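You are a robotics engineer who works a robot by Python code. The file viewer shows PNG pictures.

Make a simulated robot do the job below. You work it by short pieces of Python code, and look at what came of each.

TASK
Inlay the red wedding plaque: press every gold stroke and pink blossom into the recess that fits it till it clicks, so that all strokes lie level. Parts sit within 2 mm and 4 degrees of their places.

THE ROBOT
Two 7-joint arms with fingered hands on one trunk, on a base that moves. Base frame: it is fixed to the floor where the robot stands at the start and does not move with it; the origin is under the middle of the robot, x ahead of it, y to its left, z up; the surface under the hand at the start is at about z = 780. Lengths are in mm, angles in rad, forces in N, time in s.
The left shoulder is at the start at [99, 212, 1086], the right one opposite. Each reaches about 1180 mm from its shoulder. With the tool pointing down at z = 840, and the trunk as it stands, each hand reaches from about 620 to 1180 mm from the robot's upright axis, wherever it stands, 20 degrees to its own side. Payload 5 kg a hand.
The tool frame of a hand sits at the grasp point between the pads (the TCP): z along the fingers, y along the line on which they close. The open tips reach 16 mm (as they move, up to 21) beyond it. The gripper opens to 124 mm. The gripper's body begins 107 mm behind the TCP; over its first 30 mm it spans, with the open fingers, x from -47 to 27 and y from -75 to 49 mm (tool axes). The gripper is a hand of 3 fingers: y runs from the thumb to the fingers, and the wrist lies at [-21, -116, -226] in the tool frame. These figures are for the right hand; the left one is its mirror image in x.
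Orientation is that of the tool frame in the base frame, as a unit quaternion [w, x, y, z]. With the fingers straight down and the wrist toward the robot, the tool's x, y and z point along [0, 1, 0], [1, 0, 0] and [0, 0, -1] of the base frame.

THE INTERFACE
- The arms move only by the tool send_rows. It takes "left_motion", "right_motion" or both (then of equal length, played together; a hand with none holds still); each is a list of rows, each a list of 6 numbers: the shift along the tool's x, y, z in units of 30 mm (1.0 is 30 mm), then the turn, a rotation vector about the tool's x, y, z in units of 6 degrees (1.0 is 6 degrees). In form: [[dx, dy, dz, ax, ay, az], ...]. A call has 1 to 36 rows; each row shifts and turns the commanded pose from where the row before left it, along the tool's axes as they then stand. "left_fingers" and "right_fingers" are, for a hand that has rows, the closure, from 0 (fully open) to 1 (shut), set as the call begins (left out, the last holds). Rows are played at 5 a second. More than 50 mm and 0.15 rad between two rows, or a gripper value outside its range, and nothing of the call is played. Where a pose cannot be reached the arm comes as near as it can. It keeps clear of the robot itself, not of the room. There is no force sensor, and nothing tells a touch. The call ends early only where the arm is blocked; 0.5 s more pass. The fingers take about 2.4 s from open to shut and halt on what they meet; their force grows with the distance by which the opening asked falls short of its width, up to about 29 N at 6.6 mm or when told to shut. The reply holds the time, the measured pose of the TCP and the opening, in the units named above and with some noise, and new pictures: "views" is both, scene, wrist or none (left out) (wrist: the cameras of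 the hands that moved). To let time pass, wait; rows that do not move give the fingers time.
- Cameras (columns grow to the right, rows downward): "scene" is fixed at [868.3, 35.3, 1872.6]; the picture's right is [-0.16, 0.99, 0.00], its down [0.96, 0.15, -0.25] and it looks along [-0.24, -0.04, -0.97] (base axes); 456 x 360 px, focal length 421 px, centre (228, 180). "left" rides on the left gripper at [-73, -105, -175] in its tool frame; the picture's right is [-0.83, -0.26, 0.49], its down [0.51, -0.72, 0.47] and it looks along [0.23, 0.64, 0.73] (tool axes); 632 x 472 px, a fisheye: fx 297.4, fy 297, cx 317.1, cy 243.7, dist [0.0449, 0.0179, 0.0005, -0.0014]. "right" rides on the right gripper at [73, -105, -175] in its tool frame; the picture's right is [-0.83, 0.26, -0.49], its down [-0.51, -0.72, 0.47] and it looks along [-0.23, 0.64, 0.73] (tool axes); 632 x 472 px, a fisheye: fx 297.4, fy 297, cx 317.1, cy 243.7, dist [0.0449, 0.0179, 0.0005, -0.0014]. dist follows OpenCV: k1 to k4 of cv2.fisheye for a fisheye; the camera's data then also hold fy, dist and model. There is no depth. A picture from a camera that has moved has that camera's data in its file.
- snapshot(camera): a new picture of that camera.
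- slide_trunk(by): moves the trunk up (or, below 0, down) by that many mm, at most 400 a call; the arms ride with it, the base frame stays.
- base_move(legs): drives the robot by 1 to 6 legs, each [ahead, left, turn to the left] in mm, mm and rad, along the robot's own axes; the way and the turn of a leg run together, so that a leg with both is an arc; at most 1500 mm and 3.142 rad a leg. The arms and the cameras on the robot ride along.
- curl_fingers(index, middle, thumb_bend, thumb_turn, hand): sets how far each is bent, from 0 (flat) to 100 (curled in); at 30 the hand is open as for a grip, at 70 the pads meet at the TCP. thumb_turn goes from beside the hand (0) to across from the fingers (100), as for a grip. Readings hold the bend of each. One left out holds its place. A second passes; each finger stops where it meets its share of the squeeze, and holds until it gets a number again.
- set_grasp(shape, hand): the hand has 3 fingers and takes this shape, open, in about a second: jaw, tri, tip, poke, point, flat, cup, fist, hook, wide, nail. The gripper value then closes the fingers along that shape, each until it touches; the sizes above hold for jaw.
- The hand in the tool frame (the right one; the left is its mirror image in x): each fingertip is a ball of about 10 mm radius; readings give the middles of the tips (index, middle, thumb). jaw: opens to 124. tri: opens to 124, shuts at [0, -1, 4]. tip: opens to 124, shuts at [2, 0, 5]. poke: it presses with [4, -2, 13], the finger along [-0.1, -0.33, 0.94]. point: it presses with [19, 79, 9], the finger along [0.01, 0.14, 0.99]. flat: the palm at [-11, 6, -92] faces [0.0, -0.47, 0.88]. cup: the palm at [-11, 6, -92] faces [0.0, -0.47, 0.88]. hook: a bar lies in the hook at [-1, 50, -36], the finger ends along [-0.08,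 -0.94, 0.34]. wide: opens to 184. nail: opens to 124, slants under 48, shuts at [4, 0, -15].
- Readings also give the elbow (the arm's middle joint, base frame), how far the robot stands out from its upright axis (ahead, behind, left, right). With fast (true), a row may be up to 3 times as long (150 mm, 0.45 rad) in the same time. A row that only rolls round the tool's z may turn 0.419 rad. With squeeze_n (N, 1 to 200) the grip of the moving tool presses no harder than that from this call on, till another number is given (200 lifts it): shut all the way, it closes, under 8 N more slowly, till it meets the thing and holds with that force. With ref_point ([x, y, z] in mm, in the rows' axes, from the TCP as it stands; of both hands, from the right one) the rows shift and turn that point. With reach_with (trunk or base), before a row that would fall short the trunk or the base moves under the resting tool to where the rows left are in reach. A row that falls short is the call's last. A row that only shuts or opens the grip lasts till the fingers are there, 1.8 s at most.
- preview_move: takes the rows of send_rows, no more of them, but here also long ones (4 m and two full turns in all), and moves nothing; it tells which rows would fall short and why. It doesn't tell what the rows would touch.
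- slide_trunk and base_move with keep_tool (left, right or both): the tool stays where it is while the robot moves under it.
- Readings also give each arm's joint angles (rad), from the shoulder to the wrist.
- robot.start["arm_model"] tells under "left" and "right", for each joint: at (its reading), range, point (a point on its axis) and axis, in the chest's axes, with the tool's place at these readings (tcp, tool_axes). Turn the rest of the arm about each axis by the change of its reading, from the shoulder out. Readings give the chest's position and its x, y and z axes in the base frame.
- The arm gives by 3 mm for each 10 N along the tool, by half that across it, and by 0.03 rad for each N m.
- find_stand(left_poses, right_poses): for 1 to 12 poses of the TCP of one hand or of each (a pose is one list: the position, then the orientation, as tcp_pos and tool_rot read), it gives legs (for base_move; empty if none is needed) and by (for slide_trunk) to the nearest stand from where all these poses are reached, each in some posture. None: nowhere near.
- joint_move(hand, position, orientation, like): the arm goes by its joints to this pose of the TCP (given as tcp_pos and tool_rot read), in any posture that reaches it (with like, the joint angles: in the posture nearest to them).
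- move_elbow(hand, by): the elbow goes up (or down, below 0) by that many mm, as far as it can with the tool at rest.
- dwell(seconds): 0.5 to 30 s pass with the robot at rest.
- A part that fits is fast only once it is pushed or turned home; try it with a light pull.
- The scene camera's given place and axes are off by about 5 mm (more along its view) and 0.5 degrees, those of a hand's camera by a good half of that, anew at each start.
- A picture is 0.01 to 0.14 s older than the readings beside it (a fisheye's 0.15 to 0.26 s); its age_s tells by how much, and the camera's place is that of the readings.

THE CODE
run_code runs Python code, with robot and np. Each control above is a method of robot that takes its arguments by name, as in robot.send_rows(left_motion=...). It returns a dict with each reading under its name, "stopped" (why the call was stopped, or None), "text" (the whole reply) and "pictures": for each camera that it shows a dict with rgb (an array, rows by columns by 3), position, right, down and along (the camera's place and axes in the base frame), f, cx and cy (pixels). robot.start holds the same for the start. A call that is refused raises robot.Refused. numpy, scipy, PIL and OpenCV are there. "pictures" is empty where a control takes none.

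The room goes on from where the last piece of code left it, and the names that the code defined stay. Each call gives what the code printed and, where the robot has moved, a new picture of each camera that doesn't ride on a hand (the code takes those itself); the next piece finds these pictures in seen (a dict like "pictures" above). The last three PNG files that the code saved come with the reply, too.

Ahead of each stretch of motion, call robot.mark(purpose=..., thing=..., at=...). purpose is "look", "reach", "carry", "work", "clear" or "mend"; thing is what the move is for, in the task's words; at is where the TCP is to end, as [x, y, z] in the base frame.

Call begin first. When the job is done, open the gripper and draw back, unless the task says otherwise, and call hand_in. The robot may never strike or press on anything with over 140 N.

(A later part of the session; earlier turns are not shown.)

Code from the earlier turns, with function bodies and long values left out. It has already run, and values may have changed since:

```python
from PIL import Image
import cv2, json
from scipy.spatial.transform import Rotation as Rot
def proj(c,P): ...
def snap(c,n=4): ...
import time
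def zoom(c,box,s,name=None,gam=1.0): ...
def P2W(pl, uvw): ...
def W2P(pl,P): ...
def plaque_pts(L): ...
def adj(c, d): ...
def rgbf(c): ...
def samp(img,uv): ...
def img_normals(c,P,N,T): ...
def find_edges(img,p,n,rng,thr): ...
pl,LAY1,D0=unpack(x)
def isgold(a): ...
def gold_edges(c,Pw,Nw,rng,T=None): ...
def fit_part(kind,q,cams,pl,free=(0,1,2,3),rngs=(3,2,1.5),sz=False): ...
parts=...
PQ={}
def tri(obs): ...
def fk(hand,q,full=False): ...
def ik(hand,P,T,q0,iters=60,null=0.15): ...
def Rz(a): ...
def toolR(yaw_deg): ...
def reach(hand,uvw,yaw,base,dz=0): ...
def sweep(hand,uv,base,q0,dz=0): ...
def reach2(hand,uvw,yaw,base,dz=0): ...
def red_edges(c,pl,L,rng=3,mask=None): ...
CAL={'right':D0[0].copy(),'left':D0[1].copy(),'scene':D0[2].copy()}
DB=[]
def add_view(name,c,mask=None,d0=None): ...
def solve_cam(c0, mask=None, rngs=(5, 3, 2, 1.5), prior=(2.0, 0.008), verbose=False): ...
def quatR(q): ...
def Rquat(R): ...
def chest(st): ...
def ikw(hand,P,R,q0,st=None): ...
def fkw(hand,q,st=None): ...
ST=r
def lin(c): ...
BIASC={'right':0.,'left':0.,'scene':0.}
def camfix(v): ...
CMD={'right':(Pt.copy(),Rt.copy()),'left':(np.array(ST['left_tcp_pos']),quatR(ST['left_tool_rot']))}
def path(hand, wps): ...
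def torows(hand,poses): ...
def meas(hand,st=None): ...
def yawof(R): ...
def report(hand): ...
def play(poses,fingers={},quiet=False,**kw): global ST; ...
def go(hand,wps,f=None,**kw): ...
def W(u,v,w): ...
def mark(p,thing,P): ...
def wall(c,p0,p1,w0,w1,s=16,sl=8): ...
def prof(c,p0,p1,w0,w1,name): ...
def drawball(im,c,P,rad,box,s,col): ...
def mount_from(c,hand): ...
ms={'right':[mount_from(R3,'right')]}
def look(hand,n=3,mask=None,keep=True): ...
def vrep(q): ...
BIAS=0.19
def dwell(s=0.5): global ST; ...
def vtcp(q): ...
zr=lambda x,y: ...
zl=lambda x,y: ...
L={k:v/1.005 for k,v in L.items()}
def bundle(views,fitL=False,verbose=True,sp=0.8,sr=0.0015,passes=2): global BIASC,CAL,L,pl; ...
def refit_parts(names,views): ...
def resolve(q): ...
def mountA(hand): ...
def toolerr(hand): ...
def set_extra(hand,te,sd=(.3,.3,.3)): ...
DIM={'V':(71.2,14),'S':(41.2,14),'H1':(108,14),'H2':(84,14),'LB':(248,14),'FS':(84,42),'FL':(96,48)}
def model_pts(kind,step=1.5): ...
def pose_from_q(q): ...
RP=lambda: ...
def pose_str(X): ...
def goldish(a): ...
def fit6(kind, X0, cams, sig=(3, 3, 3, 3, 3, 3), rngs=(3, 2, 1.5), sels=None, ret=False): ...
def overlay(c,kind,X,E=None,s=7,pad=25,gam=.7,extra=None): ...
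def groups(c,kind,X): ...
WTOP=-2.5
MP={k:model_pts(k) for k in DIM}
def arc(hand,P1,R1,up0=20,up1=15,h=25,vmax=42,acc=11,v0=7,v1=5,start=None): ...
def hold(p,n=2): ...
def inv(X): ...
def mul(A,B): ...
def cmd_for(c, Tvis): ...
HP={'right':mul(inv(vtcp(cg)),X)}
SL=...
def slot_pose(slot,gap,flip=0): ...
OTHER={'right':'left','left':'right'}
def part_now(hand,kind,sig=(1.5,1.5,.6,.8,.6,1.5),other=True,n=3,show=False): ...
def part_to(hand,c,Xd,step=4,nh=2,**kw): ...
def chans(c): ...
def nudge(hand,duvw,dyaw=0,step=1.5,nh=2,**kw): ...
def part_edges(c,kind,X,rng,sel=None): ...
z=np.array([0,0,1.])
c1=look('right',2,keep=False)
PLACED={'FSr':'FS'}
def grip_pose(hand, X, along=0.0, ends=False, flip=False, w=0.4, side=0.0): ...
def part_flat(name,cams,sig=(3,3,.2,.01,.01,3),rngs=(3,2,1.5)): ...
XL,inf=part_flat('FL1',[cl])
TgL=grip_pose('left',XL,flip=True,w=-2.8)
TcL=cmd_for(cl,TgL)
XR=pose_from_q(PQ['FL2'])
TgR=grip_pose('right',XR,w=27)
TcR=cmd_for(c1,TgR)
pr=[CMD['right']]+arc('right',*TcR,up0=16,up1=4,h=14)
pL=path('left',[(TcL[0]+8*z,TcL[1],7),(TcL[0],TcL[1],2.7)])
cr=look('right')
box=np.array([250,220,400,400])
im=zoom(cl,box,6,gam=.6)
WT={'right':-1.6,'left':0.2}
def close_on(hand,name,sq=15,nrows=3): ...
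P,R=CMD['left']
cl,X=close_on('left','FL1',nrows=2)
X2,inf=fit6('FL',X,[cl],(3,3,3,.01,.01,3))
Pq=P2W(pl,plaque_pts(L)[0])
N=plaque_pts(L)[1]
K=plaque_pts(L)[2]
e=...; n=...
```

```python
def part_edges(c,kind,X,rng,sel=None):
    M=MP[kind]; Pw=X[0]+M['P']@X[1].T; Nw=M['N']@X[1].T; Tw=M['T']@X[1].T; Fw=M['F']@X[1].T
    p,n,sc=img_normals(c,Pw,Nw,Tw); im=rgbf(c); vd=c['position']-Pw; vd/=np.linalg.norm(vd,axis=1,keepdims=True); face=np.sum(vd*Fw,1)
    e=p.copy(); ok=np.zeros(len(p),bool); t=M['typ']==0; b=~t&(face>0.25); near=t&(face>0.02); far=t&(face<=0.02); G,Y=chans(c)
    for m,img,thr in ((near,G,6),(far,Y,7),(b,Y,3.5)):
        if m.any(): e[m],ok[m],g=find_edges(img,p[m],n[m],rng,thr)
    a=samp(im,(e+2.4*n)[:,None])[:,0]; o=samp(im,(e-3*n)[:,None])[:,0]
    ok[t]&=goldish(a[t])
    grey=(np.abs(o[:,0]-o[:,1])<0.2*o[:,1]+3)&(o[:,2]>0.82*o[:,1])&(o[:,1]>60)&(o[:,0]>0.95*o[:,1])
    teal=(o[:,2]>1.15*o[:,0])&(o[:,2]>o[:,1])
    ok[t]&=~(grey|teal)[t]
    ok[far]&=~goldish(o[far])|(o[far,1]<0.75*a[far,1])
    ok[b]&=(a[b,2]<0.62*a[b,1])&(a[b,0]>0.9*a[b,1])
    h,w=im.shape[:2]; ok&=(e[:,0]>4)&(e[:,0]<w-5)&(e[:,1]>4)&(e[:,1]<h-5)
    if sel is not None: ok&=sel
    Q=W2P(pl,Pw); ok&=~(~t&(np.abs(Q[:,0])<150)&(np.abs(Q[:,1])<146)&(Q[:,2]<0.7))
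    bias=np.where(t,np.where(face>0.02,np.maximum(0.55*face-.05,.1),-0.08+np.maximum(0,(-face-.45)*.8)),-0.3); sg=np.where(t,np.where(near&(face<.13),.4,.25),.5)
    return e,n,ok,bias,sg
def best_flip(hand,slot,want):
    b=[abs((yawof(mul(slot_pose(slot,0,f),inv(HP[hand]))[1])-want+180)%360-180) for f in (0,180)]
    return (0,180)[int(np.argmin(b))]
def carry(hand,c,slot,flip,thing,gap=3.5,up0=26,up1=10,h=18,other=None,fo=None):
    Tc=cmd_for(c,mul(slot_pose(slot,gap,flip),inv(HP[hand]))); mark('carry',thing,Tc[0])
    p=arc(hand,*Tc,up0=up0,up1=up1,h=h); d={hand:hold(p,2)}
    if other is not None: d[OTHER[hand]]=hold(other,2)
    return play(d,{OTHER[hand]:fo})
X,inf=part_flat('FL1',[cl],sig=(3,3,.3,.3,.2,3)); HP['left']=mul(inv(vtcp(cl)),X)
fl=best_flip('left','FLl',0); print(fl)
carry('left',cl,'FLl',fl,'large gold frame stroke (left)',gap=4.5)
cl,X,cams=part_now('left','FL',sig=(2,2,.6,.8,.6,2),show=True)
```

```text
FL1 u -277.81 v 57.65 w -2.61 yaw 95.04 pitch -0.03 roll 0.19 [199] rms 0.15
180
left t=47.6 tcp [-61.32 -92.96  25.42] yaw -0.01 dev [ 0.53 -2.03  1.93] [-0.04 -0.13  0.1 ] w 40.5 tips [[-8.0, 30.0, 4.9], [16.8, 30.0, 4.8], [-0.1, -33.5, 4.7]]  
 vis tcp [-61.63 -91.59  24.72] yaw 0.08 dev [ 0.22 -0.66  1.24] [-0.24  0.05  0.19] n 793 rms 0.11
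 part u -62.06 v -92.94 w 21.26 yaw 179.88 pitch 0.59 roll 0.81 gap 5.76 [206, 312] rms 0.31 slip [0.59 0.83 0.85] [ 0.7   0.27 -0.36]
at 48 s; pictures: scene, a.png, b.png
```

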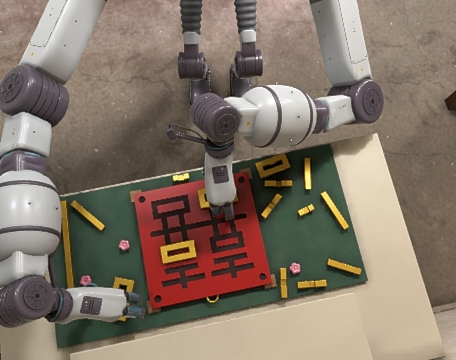

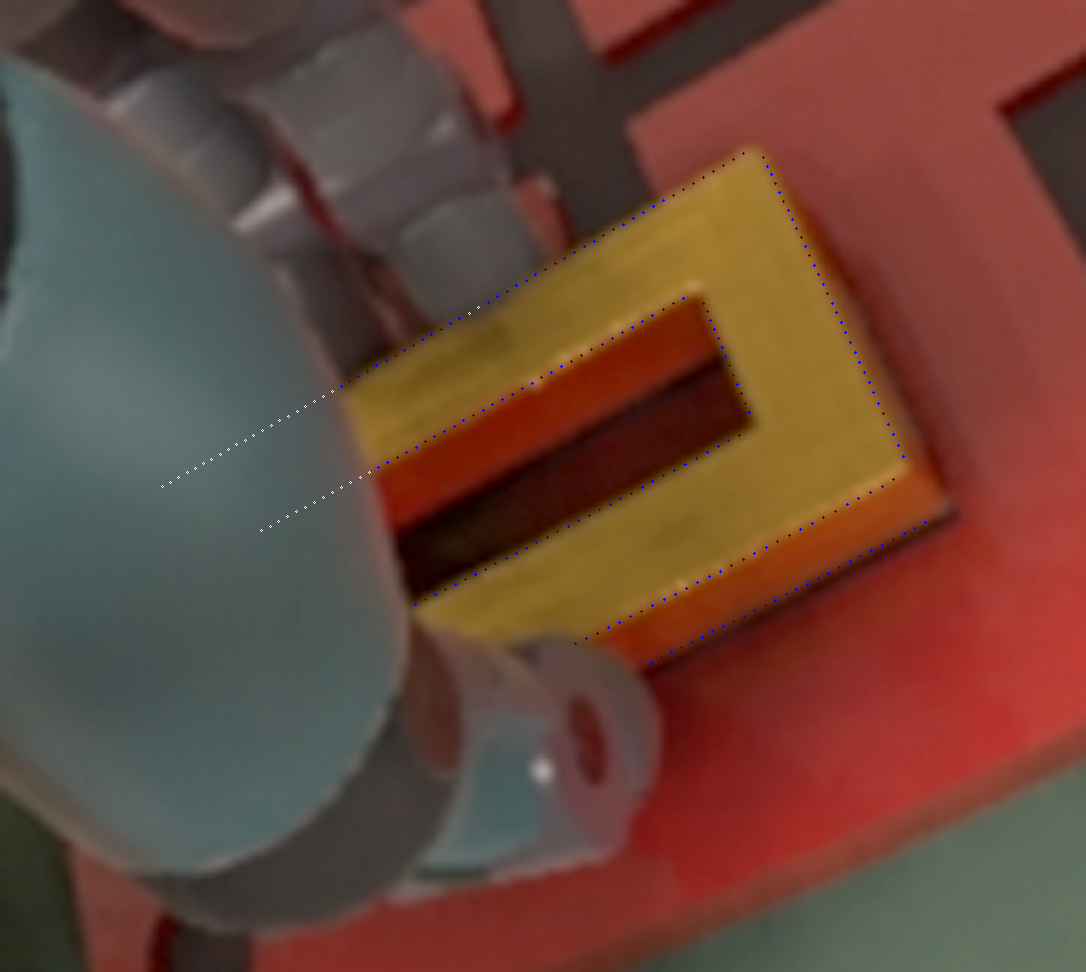

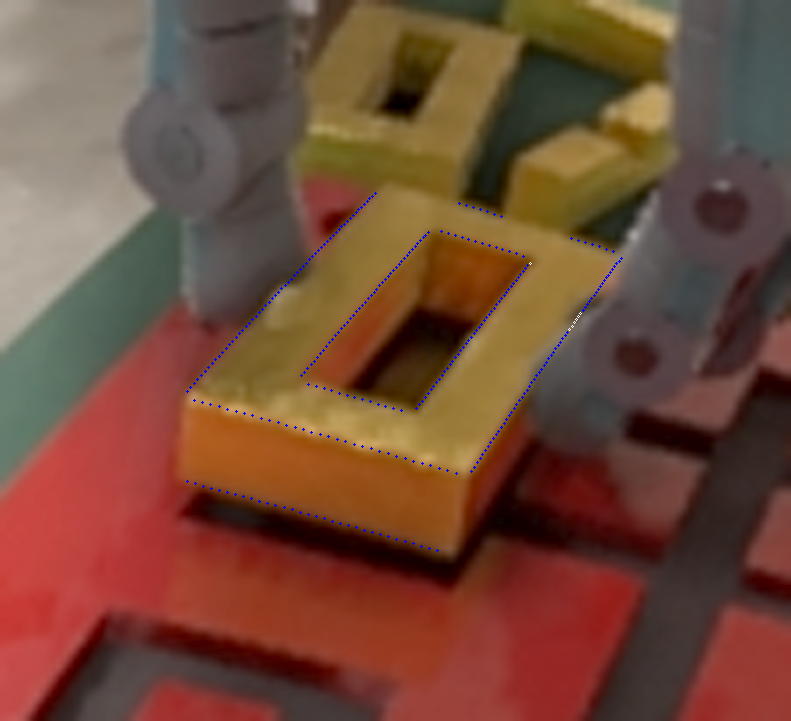

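```python
for v in cams:
    print(v['cam'],v['nfit'],v['rms'])
    for g in groups(v,'FL',X): print('    ',g)
    X1,inf=fit6('FL',X,[v],(3,3,3,2,2,2)); print('  alone',pose_str(X1),inf['rms'],inf['sd'])
def resmap(c,s=2):
    im=cv2.resize(c['rgb'],None,fx=s,fy=s,interpolation=cv2.INTER_CUBIC); e,n,ok=c['E']; Pq=P2W(pl,plaque_pts(L)[0]); r=np.sum((proj(c,Pq)-e)*n,1)-BIAS
    for a,b,v in zip(e[ok],n[ok],r[ok]):
        p=(a+.5)*s-.5; q=p-b*v*30; cv2.line(im,tuple(map(int,p)),tuple(map(int,q)),(0,255,0) if abs(v)<.3 else (0,255,255),1)
    return im
Image.fromarray(resmap(cams[0])).save('a.png'); Image.fromarray(resmap(cams[1],4)[:1000,:1400]).save('b.png')
```

```text
left 793 0.11328858760480572
     (0, [-1, 0, 48], 0.13, 0.29, 32, 208)
     (0, [0, -1, -10], -0.44, 0.42, 32, 212)
     (0, [0, -1, 24], -0.56, -0.24, 41, 228)
     (0, [0, 1, -10], 0.52, 0.3, 32, 222)
     (0, [0, 1, 24], 0.4, 0.09, 29, 202)
     (0, [1, 0, -34], -0.19, 0.18, 13, 210)
     (1, [0, 1, 24], 0.37, -0.13, 27, 214)
  alone u -61.71 v -93.64 w 22.63 yaw 179.73 pitch 1.09 roll 2.37 0.23838397457188962 [0.18 0.51 0.88 0.49 0.61 0.35]
right 1012 0.13290242386266055
     (0, [-1, 0, -34], 0.89, 0.14, 13, 443)
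     (0, [-1, 0, 48], 0.83, 0.25, 32, 373)
     (0, [0, -1, -10], 0.23, 0.05, 45, 416)
     (0, [0, -1, 24], 0.16, -0.06, 58, 408)
     (0, [0, 1, -10], -0.19, -0.0, 44, 411)
     (0, [0, 1, 24], -0.27, -0.31, 61, 418)
     (0, [1, 0, -34], -0.85, 0.39, 13, 385)
     (0, [1, 0, 48], -0.89, 0.18, 14, 455)
     (1, [-1, 0, 48], 0.82, 0.4, 32, 381)
  alone u -61.02 v -92.63 w 21.99 yaw 179.75 pitch 0.57 roll -0.65 0.23763042461132397 [1.47 0.37 0.78 0.43 0.2  0.19]
at 48 s; pictures: a.png, b.png
```

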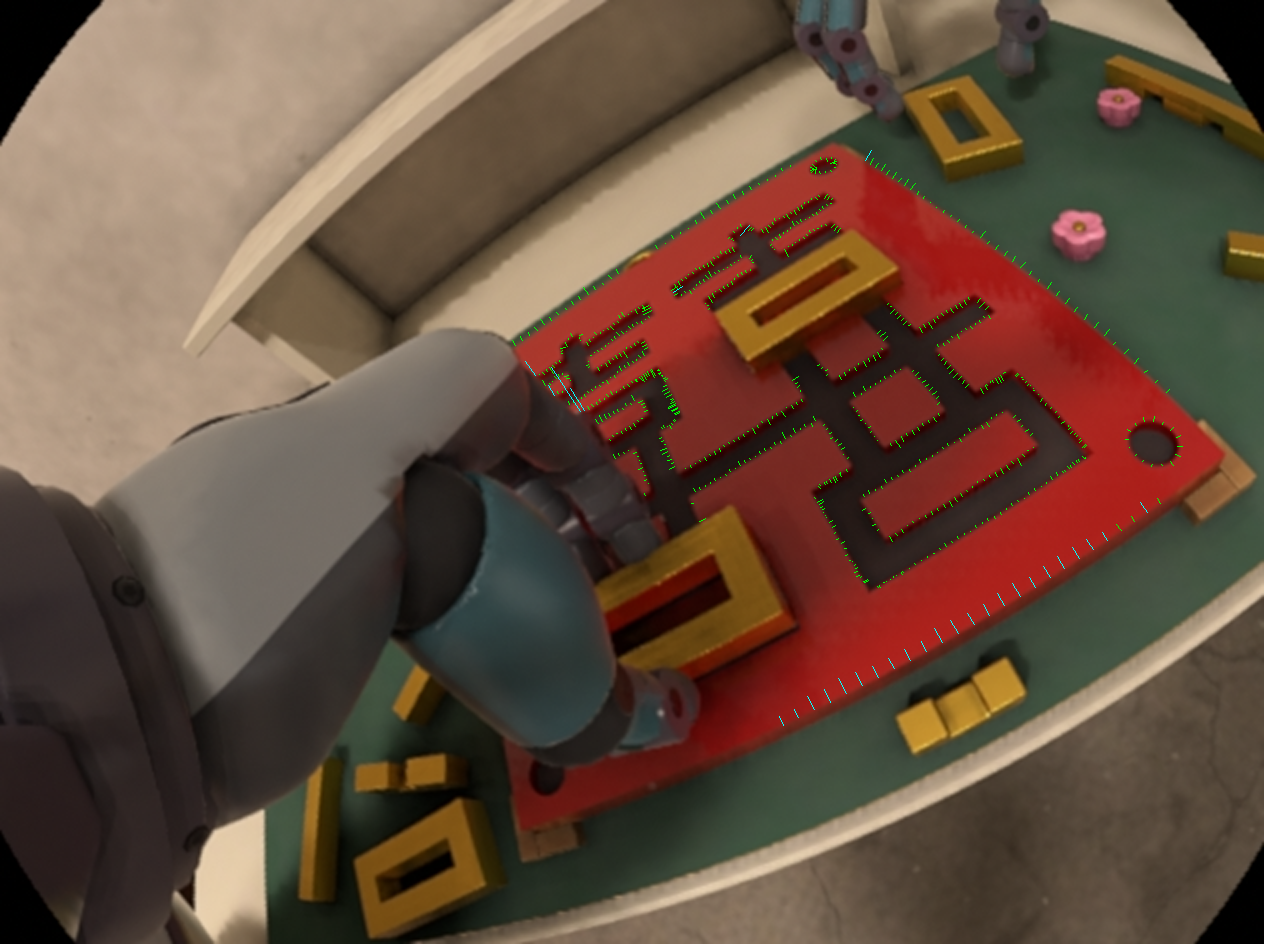

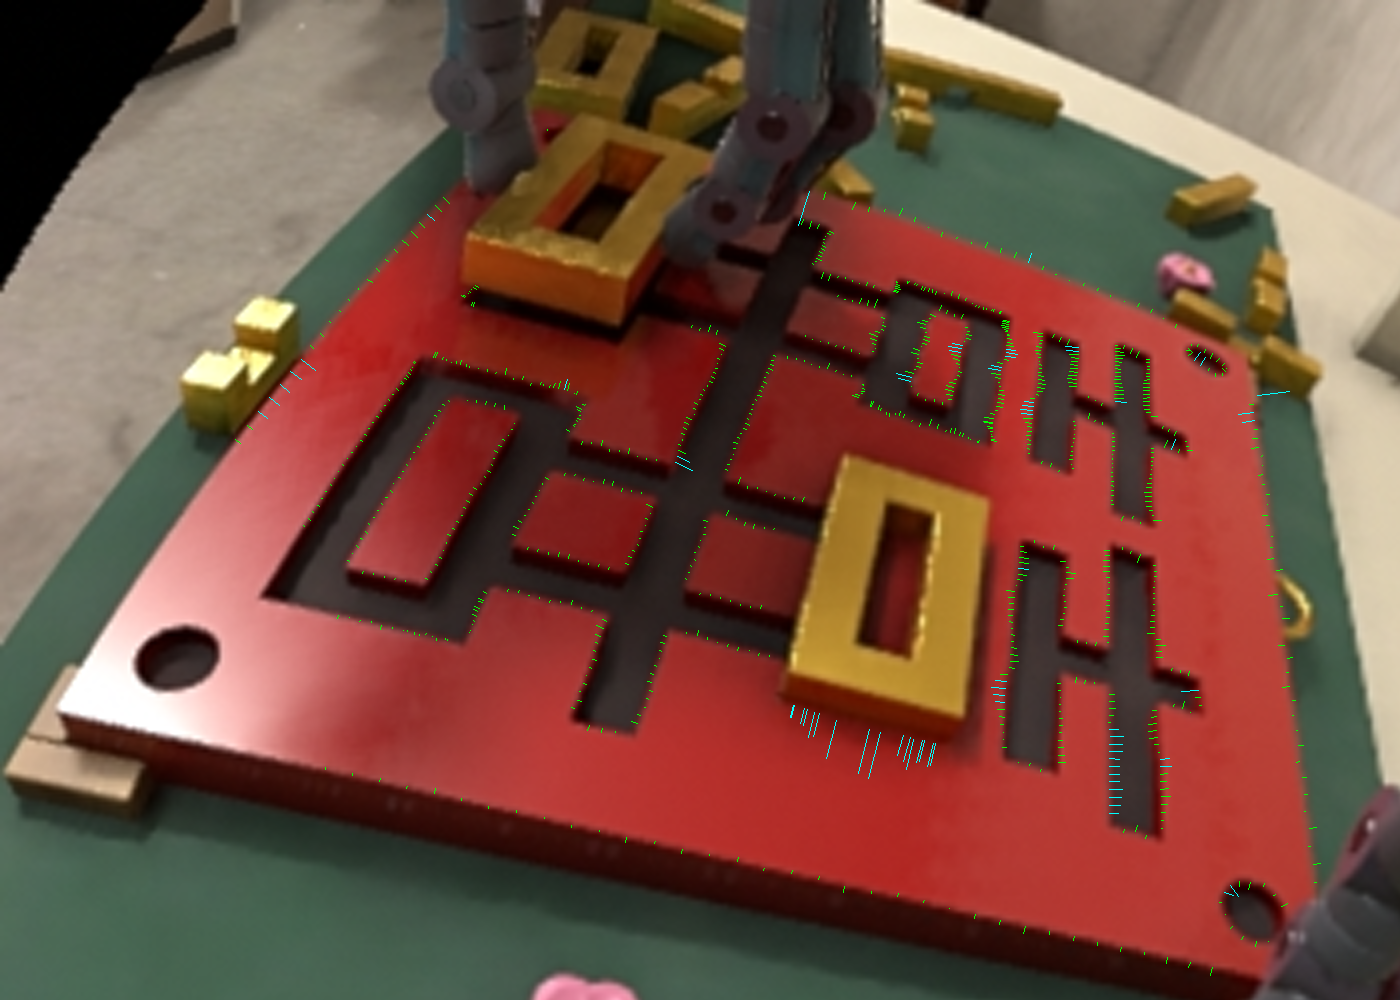

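```python
GAM=1.55
def lin(c):
    if c.get('ling')!=GAM: c['lin']=(180*(rgbf(c)/180.)**GAM/GAM).astype(np.float32); c['ling']=GAM; c.pop('chG',None)
    return c['lin']
def chans(c):
    im=lin(c)
    if 'chG' not in c: c['chG']=np.ascontiguousarray(im[...,1]*1.25); c['chY']=np.ascontiguousarray((im[...,1]-im[...,2])*1.55)
    return c['chG'],c['chY']
def free_mask(slots):
    P,N,K=plaque_pts(L); Q=P-2*N; m=np.ones(len(P),bool)
    for s,kind in slots.items():
        if s[0]=='B': 
            m&=np.hypot(Q[:,0]-SL[s][0],Q[:,1]-SL[s][1])>16; continue
        u,v,a=SL[s]; l,w=DIM[kind]
        if a: l,w=w,l
        m&=~((np.abs(Q[:,0]-u)<l/2+2)&(np.abs(Q[:,1]-v)<w/2+2))
    return m
for v in DB:
    if 'st' in v and v['st']['clock']>19: v['mask']=free_mask({'FSr':'FS'})
DB[-1]['mask']=free_mask({'FSr':'FS','FLl':'FL'})
BIAS=0.0; BIASC={k:0. for k in BIASC}
t=time.time(); bundle(DB,fitL=True); print(time.time()-t,len(DB))
```

```text
pl [756.86 -41.21 807.02] 20.502 sd [0.34 0.37 0.54] rms [0.1  0.1  0.11 0.1  0.1  0.1  0.13 0.09 0.1  0.1 ] bias {'right': 0.05, 'left': 0.07, 'scene': 0.12}
{'PU': 149.96, 'PV': 145.09, 'hu': 130.93, 'hv': 125.97, 'hr': 9.22, 'cu': 61.95, 'W': 14.81, 'v1': 94.03, 'l1': 108.71, 'vt': 115.06, 'v2': 66.08, 'l2': 84.8, 'v3': 25.1, 'h3': 42.79, 'l3': 84.74, 'du': 21.99, 'v4': -31.89, 'l4': 248.64, 'v5': -91.89, 'h5': 48.83, 'l5': 96.73}
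right [ 0.9   1.19 -8.6 ] [0.36 0.05 0.41] sd [0.44 0.39 0.44]
left [-2.33 -1.86 -0.78] [-0.05  0.02 -0.08] sd [0.56 0.47 0.56]
scene [ 4.07 -0.39  0.04] [-0.15  0.38  0.09] sd [3.25 3.14 0.77]
  right [0.41 0.53 0.58] [ 0.17 -0.02 -0.18]
  right [ 1.38 -0.86 -0.11] [ 0.01 -0.1   0.01]
  right [ 1.03  0.17 -0.24] [-0.12  0.3   0.45]
  right [ 0.19 -0.01 -4.46] [-0.    0.04 -0.01]
  right [-0.27  0.14 -0.71] [-0.04 -0.07 -0.01]
  left [-0.44 -0.81  0.46] [ 0.1   0.05 -0.02]
  right [ 0.02 -1.35 -0.11] [-0.05 -0.09 -0.11]
  left [-0.63 -0.11  0.31] [-0.03  0.05 -0.07]
  left [-0.54  1.11  0.4 ] [ 0.05  0.08 -0.03]
  left [0.1  0.79 0.11] [-0.17  0.13  0.19]
7.453442096710205 23
at 48 s; pictures: none, as the robot has not moved
```

```python
def resolve(q,mask='same'):
    c=q['raw']
    if not isinstance(mask,str): c['mask']=mask
    q2=solve_cam(adj(c,CAL[c['cam']]),c['mask']); q2['raw']=c; return q2
BIAS=float(np.mean([BIASC['left'],BIASC['right']]))
cams=[resolve(v,free_mask({'FSr':'FS','FLl':'FL'})) for v in cams]
X1,inf=fit6('FL',X,cams,(3,3,3,2,2,2)); print(pose_str(X1),inf['rms'])
for v in cams:
    print(v['cam'],v['nfit'],v['rms'])
    for g in groups(v,'FL',X1): print('    ',g)
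AC=[camfix(v) for v in DB if 'st' in v and v['st']['clock']>30]
Xs,inf=fit6('FS',pose_from_q([62,25.1,0,9.5]),AC,(1,1,3,.01,.01,1)); print(pose_str(Xs),inf['n'],inf['rms'])
allg=[]
for v in AC: allg+=[g+(v['cam'],) for g in groups(v,'FS',Xs)]
AC=[camfix(v) for v in DB]
X_,inf=fit6('FL',pose_from_q(PQ['FL2']),AC,(3,3,3,.01,.01,3)); print(pose_str(X_),inf['rms'])
for v in AC: allg+=[g+(v['cam'],) for g in groups(v,'FL',X_)]
for cam in ('right','left'):
  for ty in (0,1):
    A=np.array([(g[2],g[3],g[5]) for g in allg if g[-1]==cam and g[0]==ty and g[5]<560])
    print(cam,ty,[(round(float(a),1),round(float(np.median(A[m,1])),2),round(float(np.std(A[m,1])),2),int(m.sum())) for a in np.arange(-1,1,.2) for m in [(A[:,0]>a)&(A[:,0]<=a+.2)] if m.sum()>1])
```

```text
u -61.93 v -92.81 w 21.06 yaw 179.84 pitch 0.92 roll 0.80 0.2734385604250014
left 795 0.09344578807815582
     (0, [-1, 0, 48], 0.13, -0.01, 32, 208)
     (0, [0, -1, -10], -0.44, -0.2, 32, 212)
     (0, [0, -1, 24], -0.56, -0.34, 38, 227)
     (0, [0, 1, -10], 0.51, -0.1, 32, 222)
     (0, [0, 1, 24], 0.4, -0.13, 28, 201)
     (0, [1, 0, -34], -0.2, -0.33, 13, 210)
     (1, [0, 1, 24], 0.38, -0.35, 13, 212)
right 988 0.12817033172105607
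     (0, [-1, 0, -34], 0.89, -0.26, 13, 443)
     (0, [-1, 0, 48], 0.84, 0.24, 32, 373)
     (0, [0, -1, -10], 0.24, -0.09, 45, 416)
     (0, [0, -1, 24], 0.16, -0.23, 59, 408)
     (0, [0, 1, -10], -0.19, -0.11, 45, 411)
     (0, [0, 1, 24], -0.27, -0.31, 63, 420)
     (0, [1, 0, -34], -0.85, 0.15, 13, 384)
     (0, [1, 0, 48], -0.89, 0.24, 30, 456)
     (1, [-1, 0, 48], 0.82, -0.04, 32, 380)
u 61.89 v 24.94 w 9.55 yaw 0.04 pitch 0.00 roll -0.00 [172, 254, 260, 254, 254, 260] 0.204149823261548
u 221.34 v 106.88 w -2.38 yaw 67.70 pitch 0.01 roll 0.00 0.25249467489702637
right 0 [(-1.0, -0.05, 0.02, 3), (-0.8, 0.04, 0.07, 14), (-0.6, -0.28, 0.21, 12), (-0.4, -0.26, 0.06, 5), (-0.2, -0.2, 0.14, 11), (-0.0, -0.17, 0.13, 12), (0.2, -0.23, 0.09, 5), (0.4, -0.07, 0.13, 11), (0.6, 0.1, 0.26, 15), (0.8, 0.52, 0.01, 2)]
right 1 [(0.4, 0.03, 0.05, 2), (0.6, 0.2, 0.08, 4)]
left 0 [(-1.0, 0.08, 0.04, 8), (-0.8, 0.1, 0.06, 2), (-0.4, -0.25, 0.04, 2), (-0.2, -0.11, 0.09, 8), (-0.0, 0.38, 0.23, 8), (0.2, -0.08, 0.07, 2), (0.6, 0.25, 0.08, 2), (0.8, 0.27, 0.16, 8)]
Traceback (most recent call last):
  File "code43", line 22, in <module>
    print(cam,ty,[(round(float(a),1),round(float(np.median(A[m,1])),2),round(float(np.std(A[m,1])),2),int(m.sum())) for a in np.arange(-1,1,.2) for m in [(A[:,0]>a)&(A[:,0]<=a+.2)] if m.sum()>1])
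                                                                                                                                                           ~^^^^^
IndexError: too many indices for array: array is 1-dimensional, but 2 were indexed
at 48 s; pictures: none, as the robot has not moved
```

```python
DB[:]=[v for v in DB if np.linalg.norm(v['d'][:3])<3.5 or v.get('sf')]
_pe3=part_edges
def part_edges(c,kind,X,rng,sel=None):
    e,n,ok,b,s=_pe3(c,kind,X,rng,sel); M=MP[kind]; Pw=X[0]+M['P']@X[1].T
    vd=c['position']-Pw; vd/=np.linalg.norm(vd,axis=1,keepdims=True); face=np.sum(vd*(M['F']@X[1].T),1)
    b=np.where(M['typ']==0,-0.23+np.maximum(0,np.abs(face)-.5)*.95+np.where(face>0.02,.12,0),-0.1)
    return e,n,ok,b,s
SL.update({'FLr':(61.95,-91.9,0),'FLl':(-61.95,-91.9,0),'FSl':(-61.95,25.1,0),'H1r':(61.95,94.05,0),'H1l':(-61.95,94.05,0),'Sr':(61.95,94.1,90),'Sl':(-61.95,94.1,90),'LB':(0,-31.9,0)})
for k,u in (('V1',-83.95),('V2',-39.95),('V3',39.95),('V4',83.95)): SL[k]=(u,-31.9,90)
CUR={}
def look(hand,n=3,mask=None,keep=True):
    c=snap(hand,n); c['cam']=hand; c['mask']=free_mask({**PLACED,**CUR}); c['st']=ST; c['cmd']=(CMD[hand][0].copy(),CMD[hand][1].copy())
    ms.setdefault(hand,[]).append(mount_from(c,hand))
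    q=solve_cam(adj(c,CAL[hand]),c['mask']); c['d']=q['dd']; q['raw']=c
    if keep and q['nfit']>400 and np.linalg.norm(q['dd'][:3])<3: DB.append(c)
    return q
CUR={'FLl':'FL'}
cams=[resolve(v) for v in cams]; cl=cams[0]
X,inf=fit6('FL',X,cams,(2,2,1,1,1,2)); print(pose_str(X),inf['rms']); HP['left']=mul(inv(vtcp(cl)),X)
part_to('left',cl,slot_pose('FLl',0.8,fl),step=2.5)
cl,X,cams=part_now('left','FL',sig=(1,1,.6,.6,.6,1),show=True)
```

```text
u -61.90 v -92.84 w 21.12 yaw 179.89 pitch 0.80 roll 0.69 0.15404825934870506
left t=48.5 tcp [-62.28 -89.73  18.28] yaw -0.14 dev [-0.05 -0.26  0.42] [ 0.02 -0.07 -0.1 ] w 40.5 tips [[-8.0, 30.0, 4.9], [16.8, 30.0, 4.8], [-0.1, -33.5, 4.7]]  
 vis tcp [-62.27 -89.45  17.96] yaw -0.12 dev [-0.04  0.02  0.11] [ 0.01 -0.06 -0.08] n 804 rms 0.09
 part u -61.87 v -91.01 w 14.98 yaw 179.79 pitch -0.05 roll -0.15 gap -0.52 [180, 307] rms 0.19 slip [-0.02 -0.07 -0.25] [-0.06  0.06  0.07]
at 49 s; pictures: scene, a.png, b.png
```

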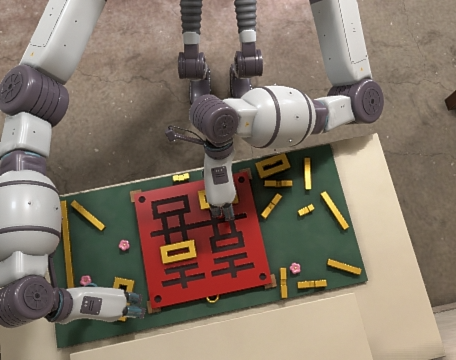

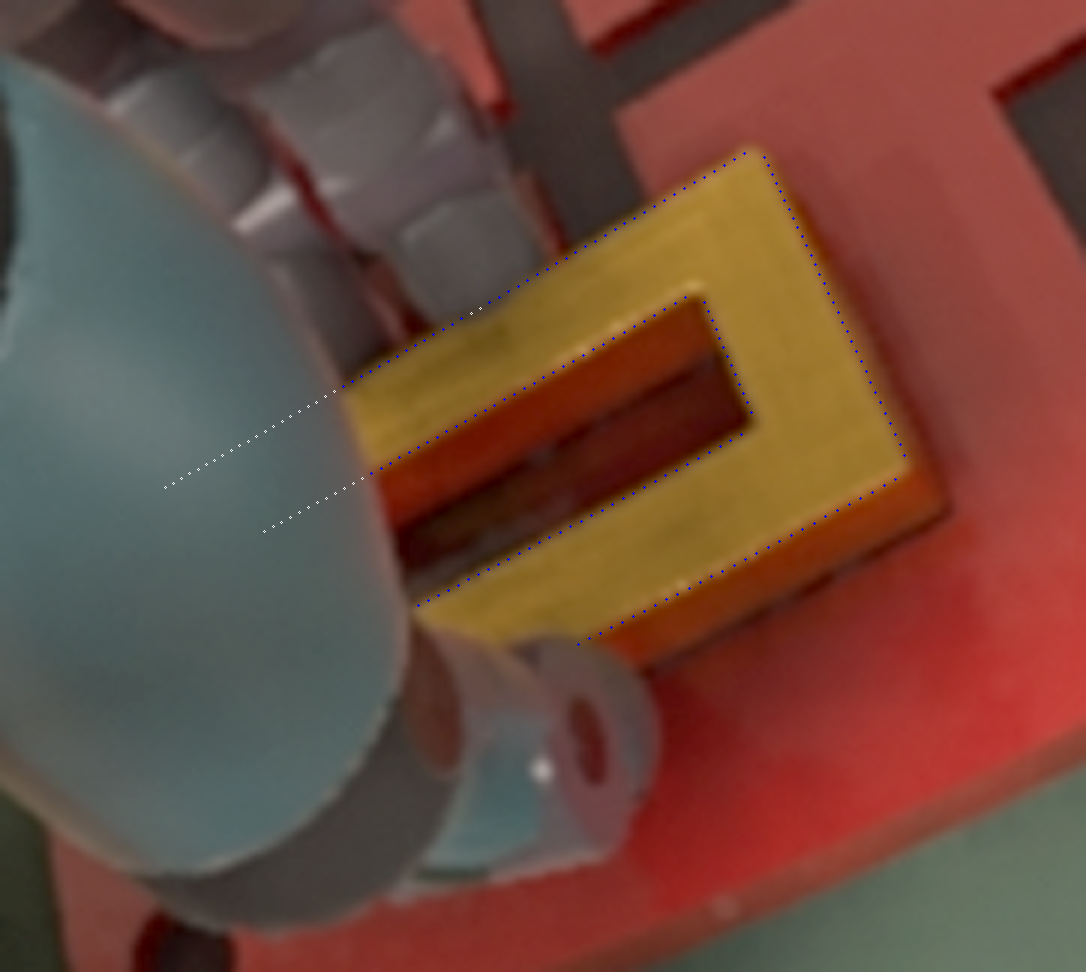

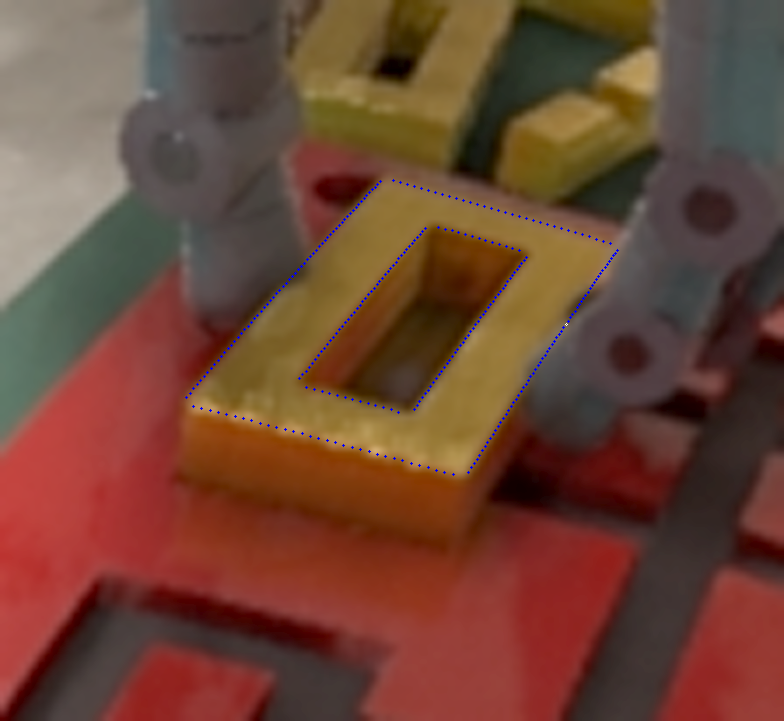

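```python
vrep(cams[1])
Ta=cmd_for(cl,mul(slot_pose('FLl',-0.2,fl),inv(HP['left']))); Tb=cmd_for(cl,mul(slot_pose('FLl',-2.3,fl),inv(HP['left'])))
mark('work','large gold frame stroke (left)',Tb[0])
play({'left':[Ta,Ta]+hold(path('left',[(Ta[0],Ta[1],9),(Tb[0],Tb[1],1.2)])[1:],2)})
cl,X,cams=part_now('left','FL',sig=(1,1,.6,.6,.6,1),show=True)
```

```text
vis tcp [221.17 107.39  28.01] yaw 67.62 dev [ 0.03 -0.17 -0.28] [-0.15 -0.29 -0.16] n 982 rms 0.13
left t=49.8 tcp [-61.12 -90.91  17.38] yaw -0.14 dev [ 1.2  -0.56  1.31] [ 0.12 -0.19 -0.31] w 40.5 tips [[-8.0, 30.0, 4.9], [16.8, 30.0, 4.8], [-0.1, -33.5, 4.7]]  
 vis tcp [-62.48 -90.32  17.52] yaw -0.12 dev [-0.16  0.03  1.45] [ 0.08 -0.22 -0.29] n 808 rms 0.09
 part u -62.07 v -91.88 w 14.52 yaw 179.78 pitch -0.04 roll -0.22 gap -0.98 [178, 304] rms 0.15 slip [-0.01 -0.   -0.01] [-0.04 -0.03 -0.01]
at 50 s; pictures: scene, a.png, b.png
```

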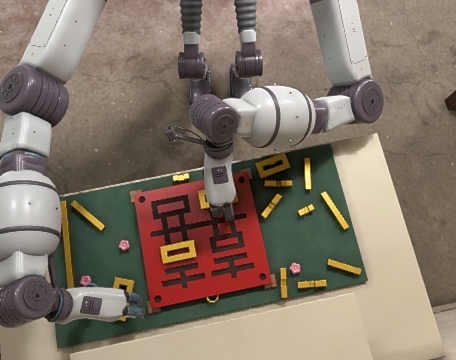

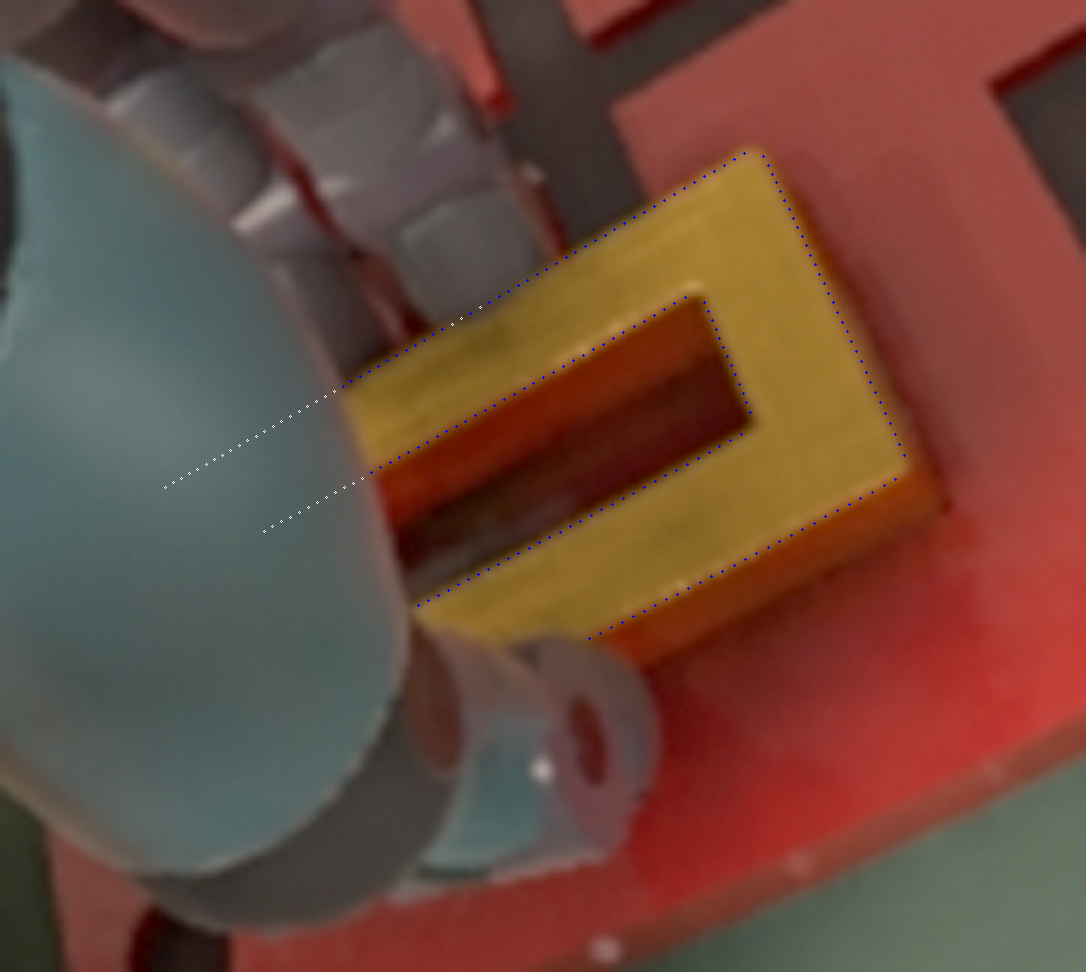

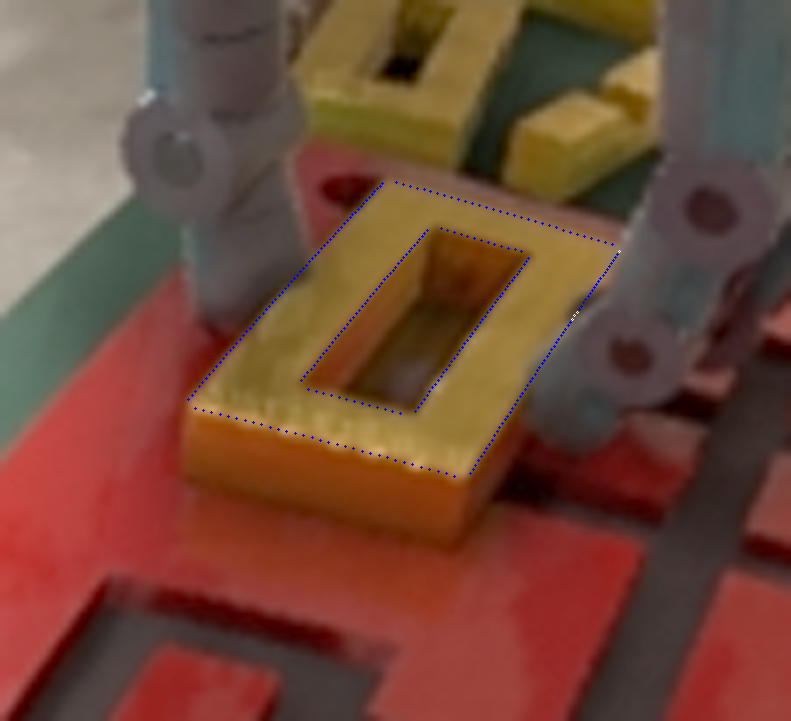

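```python
WT['left']=-0.3
def seat_check(hand,slot,kind,flip=0,w0=10.,cams=None,show=True,n=3):
    if cams is None:
        c=look(hand,n); o=look(OTHER[hand],n,keep=False); cams=[c]+([o] if o['nfit']>200 else [])
    u,v,a=SL[slot]; X,inf=fit6(kind,pose_from_q([u,v,np.radians(a+flip),w0]),cams,(.7,.7,3,1.5,1.5,.7))
    print(slot,pose_str(X),inf['n'],'rms %.2f'%inf['rms'],'sd',inf['sd'][[2,3,4]])
    if show:
        Image.fromarray(overlay(cams[0],kind,X,inf['E'][0],s=6)).save('a.png')
        if len(cams)>1: Image.fromarray(overlay(cams[1],kind,X,inf['E'][1],s=7)).save('b.png')
    return cams,X
def release(hand,opening,unload=1.5,rise=17,wait=3):
    P,R=CMD[hand]; P1=P+unload*z
    play({hand:[(P1,R)]*wait+[(P1+rise*s*z,R) for s in (.25,.65,.92,1,1,1)]},{hand:1-opening/124})
def press(hand,c,u,v,opening,depth=8.5,R=None,wait=2,top=10.,lift=True,xoff=0.):
    R=toolR(yawof(CMD[hand][1])) if R is None else R
    w=WT[hand]+18+top
    Pv=W(u,v,w)+R@[xoff,0.5,0]; Pc,Rc=cmd_for(c,(Pv,R))
    if c.get('dev0') is not None: Pc=Pv-RP()@c['dev0']
    p=path(hand,[(Pc+5*z,Rc,8)]); p=hold(p,max(0,wait-len(p)))
    p+=[(Pc+a*z,Rc) for a in np.arange(1.5,-depth+1,-3.3)]+[(Pc-depth*z,Rc)]*3
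    if lift: p+=[(Pc+a*z,Rc) for a in (-4,2,7,8,8,8)]
    return play({hand:p},{hand:1-opening/124},squeeze_n=200)
release('left',57)
cams,X=seat_check('left','FLl','FL',fl,10.6); vrep(cams[0])
```

```text
left t=51.7 tcp [-61.38 -91.03  36.58] yaw -0.14 dev [ 0.94 -0.68  2.01] [ 0.03 -0.13 -0.31] w 57.3 tips [[-8.3, 38.3, 4.1], [14.8, 38.6, 5.4], [-0.4, -39.7, 4.0]]  
FLl u -62.24 v -92.02 w 10.74 yaw 179.85 pitch 0.06 roll -0.25 [202, 304] rms 0.13 sd [0.07 0.2  0.11]
 vis tcp [-61.71 -90.45  36.02] yaw -0.13 dev [ 0.61 -0.11  1.46] [ 0.04 -0.25 -0.3 ] n 812 rms 0.09
at 52 s; pictures: scene, a.png, b.png
```

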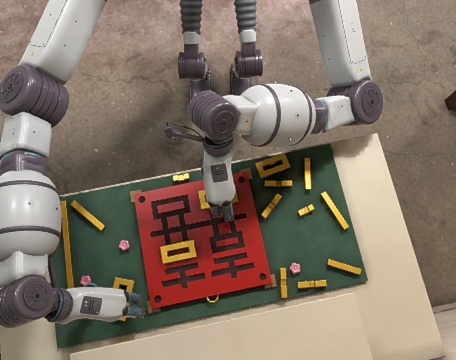

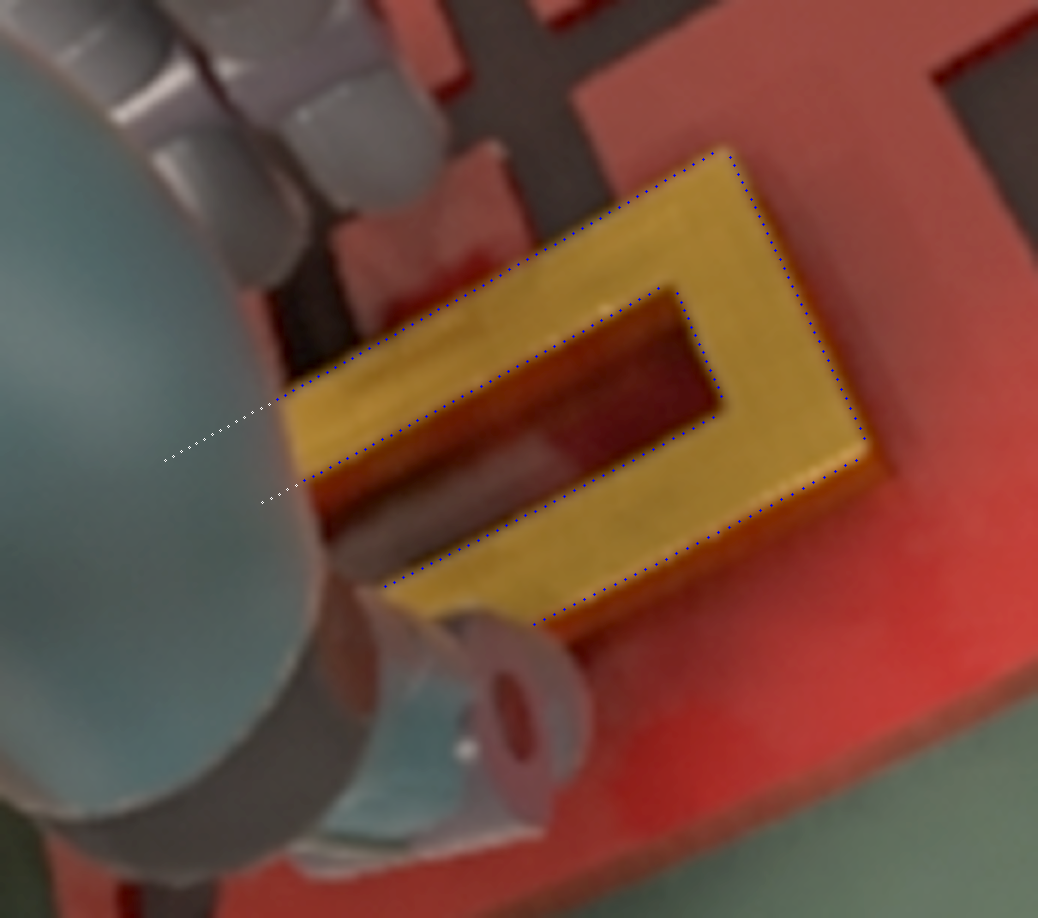

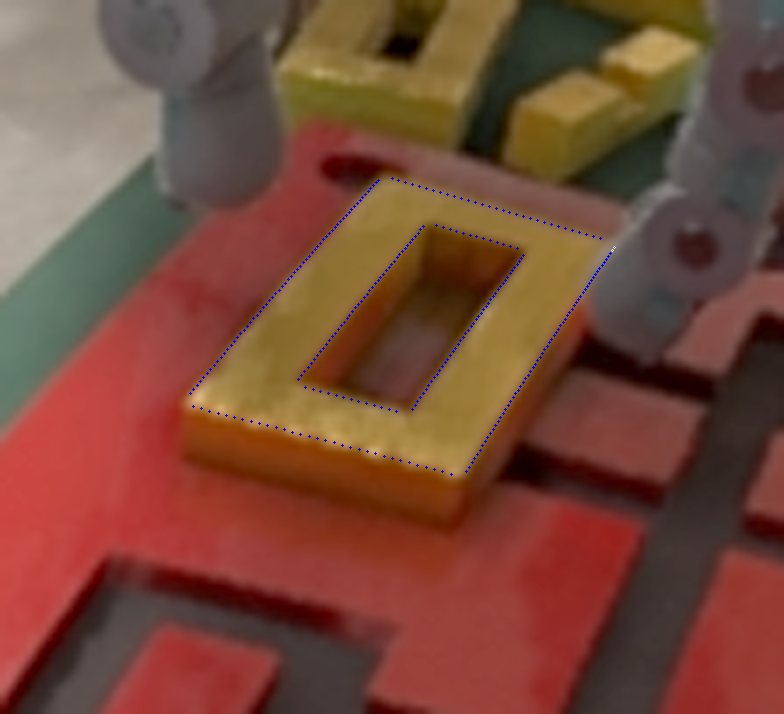

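```python
c=cams[0]; c['dev0']=np.array([0,0,0.3])
mark('work','large gold frame stroke (left)',W(-62,-92,27))
press('left',c,-62,-91.9,14,wait=4,xoff=-2)
cams,X=seat_check('left','FLl','FL',fl,10.); vrep(cams[0])
```

```text
left t=55.0 tcp [-58.07 -93.33  36.58] yaw 0.43 dev [ 1.93 -1.94  1.18] [-0.08 -0.03 -0.04] w 14.3 tips [[-9.1, 17.3, 4.6], [16.4, 17.7, 5.0], [0.3, -18.5, 4.2]]  
FLl u -62.05 v -91.90 w 9.54 yaw 179.93 pitch 0.12 roll -0.38 [137, 232] rms 0.14 sd [0.1  0.26 0.16]
 vis tcp [-59.63 -92.09  36.49] yaw 0.39 dev [ 0.37 -0.7   1.09] [ 0.02 -0.03 -0.09] n 837 rms 0.10
at 55 s; pictures: scene, a.png, b.png
```

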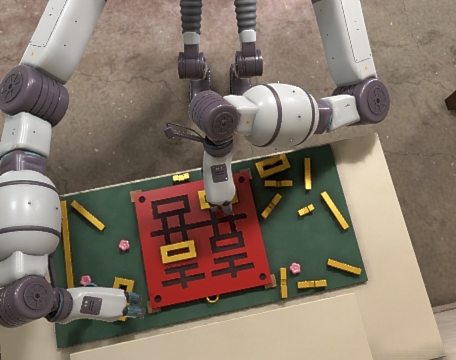

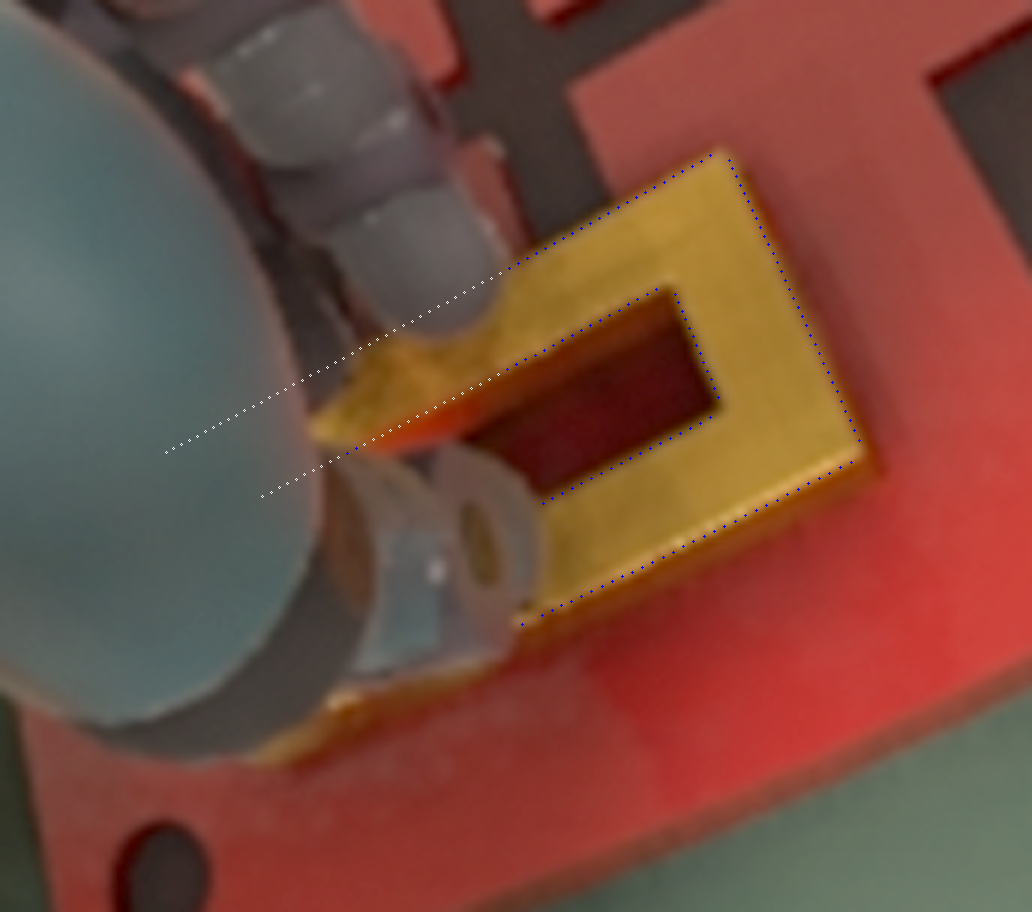

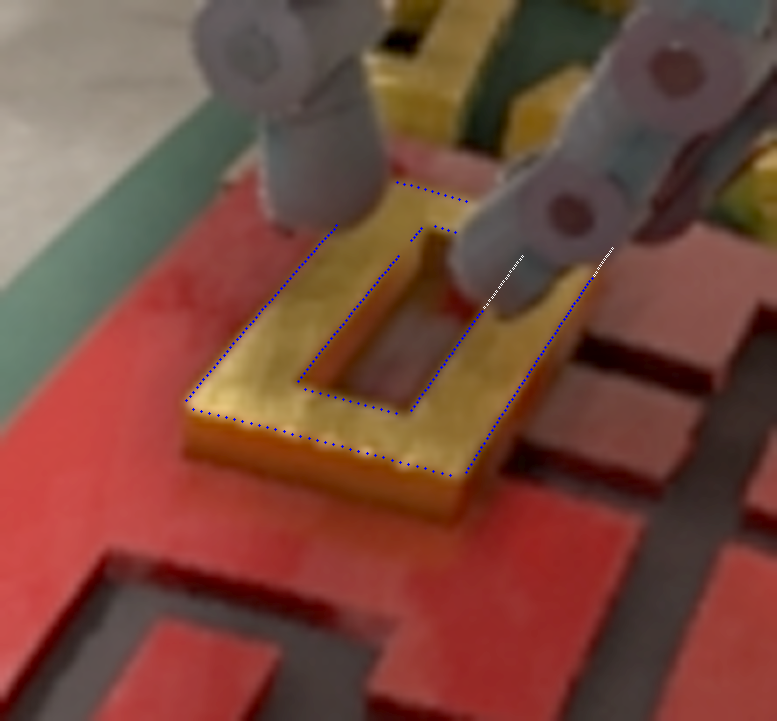

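```python
PLACED['FLl']='FL'; CUR={}
cl,cr=cams
XR,inf=part_flat('FL2',[cr]); TgR=grip_pose('right',XR,w=WT['right']+2.0); TcR=cmd_for(cr,TgR); vrep(cr)
XS=pose_from_q(PQ['Sa']); TgL=grip_pose('left',XS,ends=True,flip=True,w=38); print(yawof(TgL[1]))
mark('reach','large gold frame stroke (right); short gold stroke (left)',TcR[0])
pL=arc('left',*TgL,up0=4,up1=3,h=8); pr=path('right',[(TcR[0]+7*z,TcR[1],7),(TcR[0],TcR[1],2.4)])
n=max(len(pL),len(pr)+2)
play({'left':hold(pL,n-len(pL)),'right':[CMD['right']]*(n-2-len(pr))+hold(pr,2)},{'left':0.3})
ST=robot.set_grasp(shape='tip',hand='left'); report('left')
cr=look('right'); vrep(cr)
```

```text
FL2 u 221.70 v 107.18 w -2.54 yaw 67.62 pitch 0.00 roll -0.00 [220] rms 0.18
 vis tcp [221.16 107.43  28.82] yaw 67.63 dev [ 0.01 -0.13  0.52] [-0.14 -0.3  -0.15] n 1003 rms 0.13
-75.9053352205227
left t=58.0 tcp [-276.58  -14.72   40.28] yaw -75.84 dev [ 0.58 -0.22  2.28] [-0.29  0.15  0.06] w 89.2 tips [[-8.0, 53.0, 4.6], [15.8, 53.1, 5.6], [-0.5, -54.4, 3.7]]  
right t=58.0 tcp [221.11 106.55  -0.32] yaw 67.78 dev [-0.11 -0.95 -0.2 ] [ 0.09 -0.08  0.01] w 60.3 tips [[7.9, 40.8, 3.8], [-16.0, 41.3, 3.6], [0.6, -41.3, 2.7]]  
left t=58.9 tcp [-276.58  -14.72   40.18] yaw -75.84 dev [ 0.58 -0.22  2.18] [-0.29  0.15  0.06] w 120.2 tips [[-1.2, 69.6, 4.6], [12.6, -4.2, -54.8], [-0.6, -71.8, 2.7]]  
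 vis tcp [219.47 106.62  -1.22] yaw 67.62 dev [-1.76 -0.88 -1.09] [ 0.21 -0.01 -0.14] n 952 rms 0.11
at 59 s; pictures: scene
```

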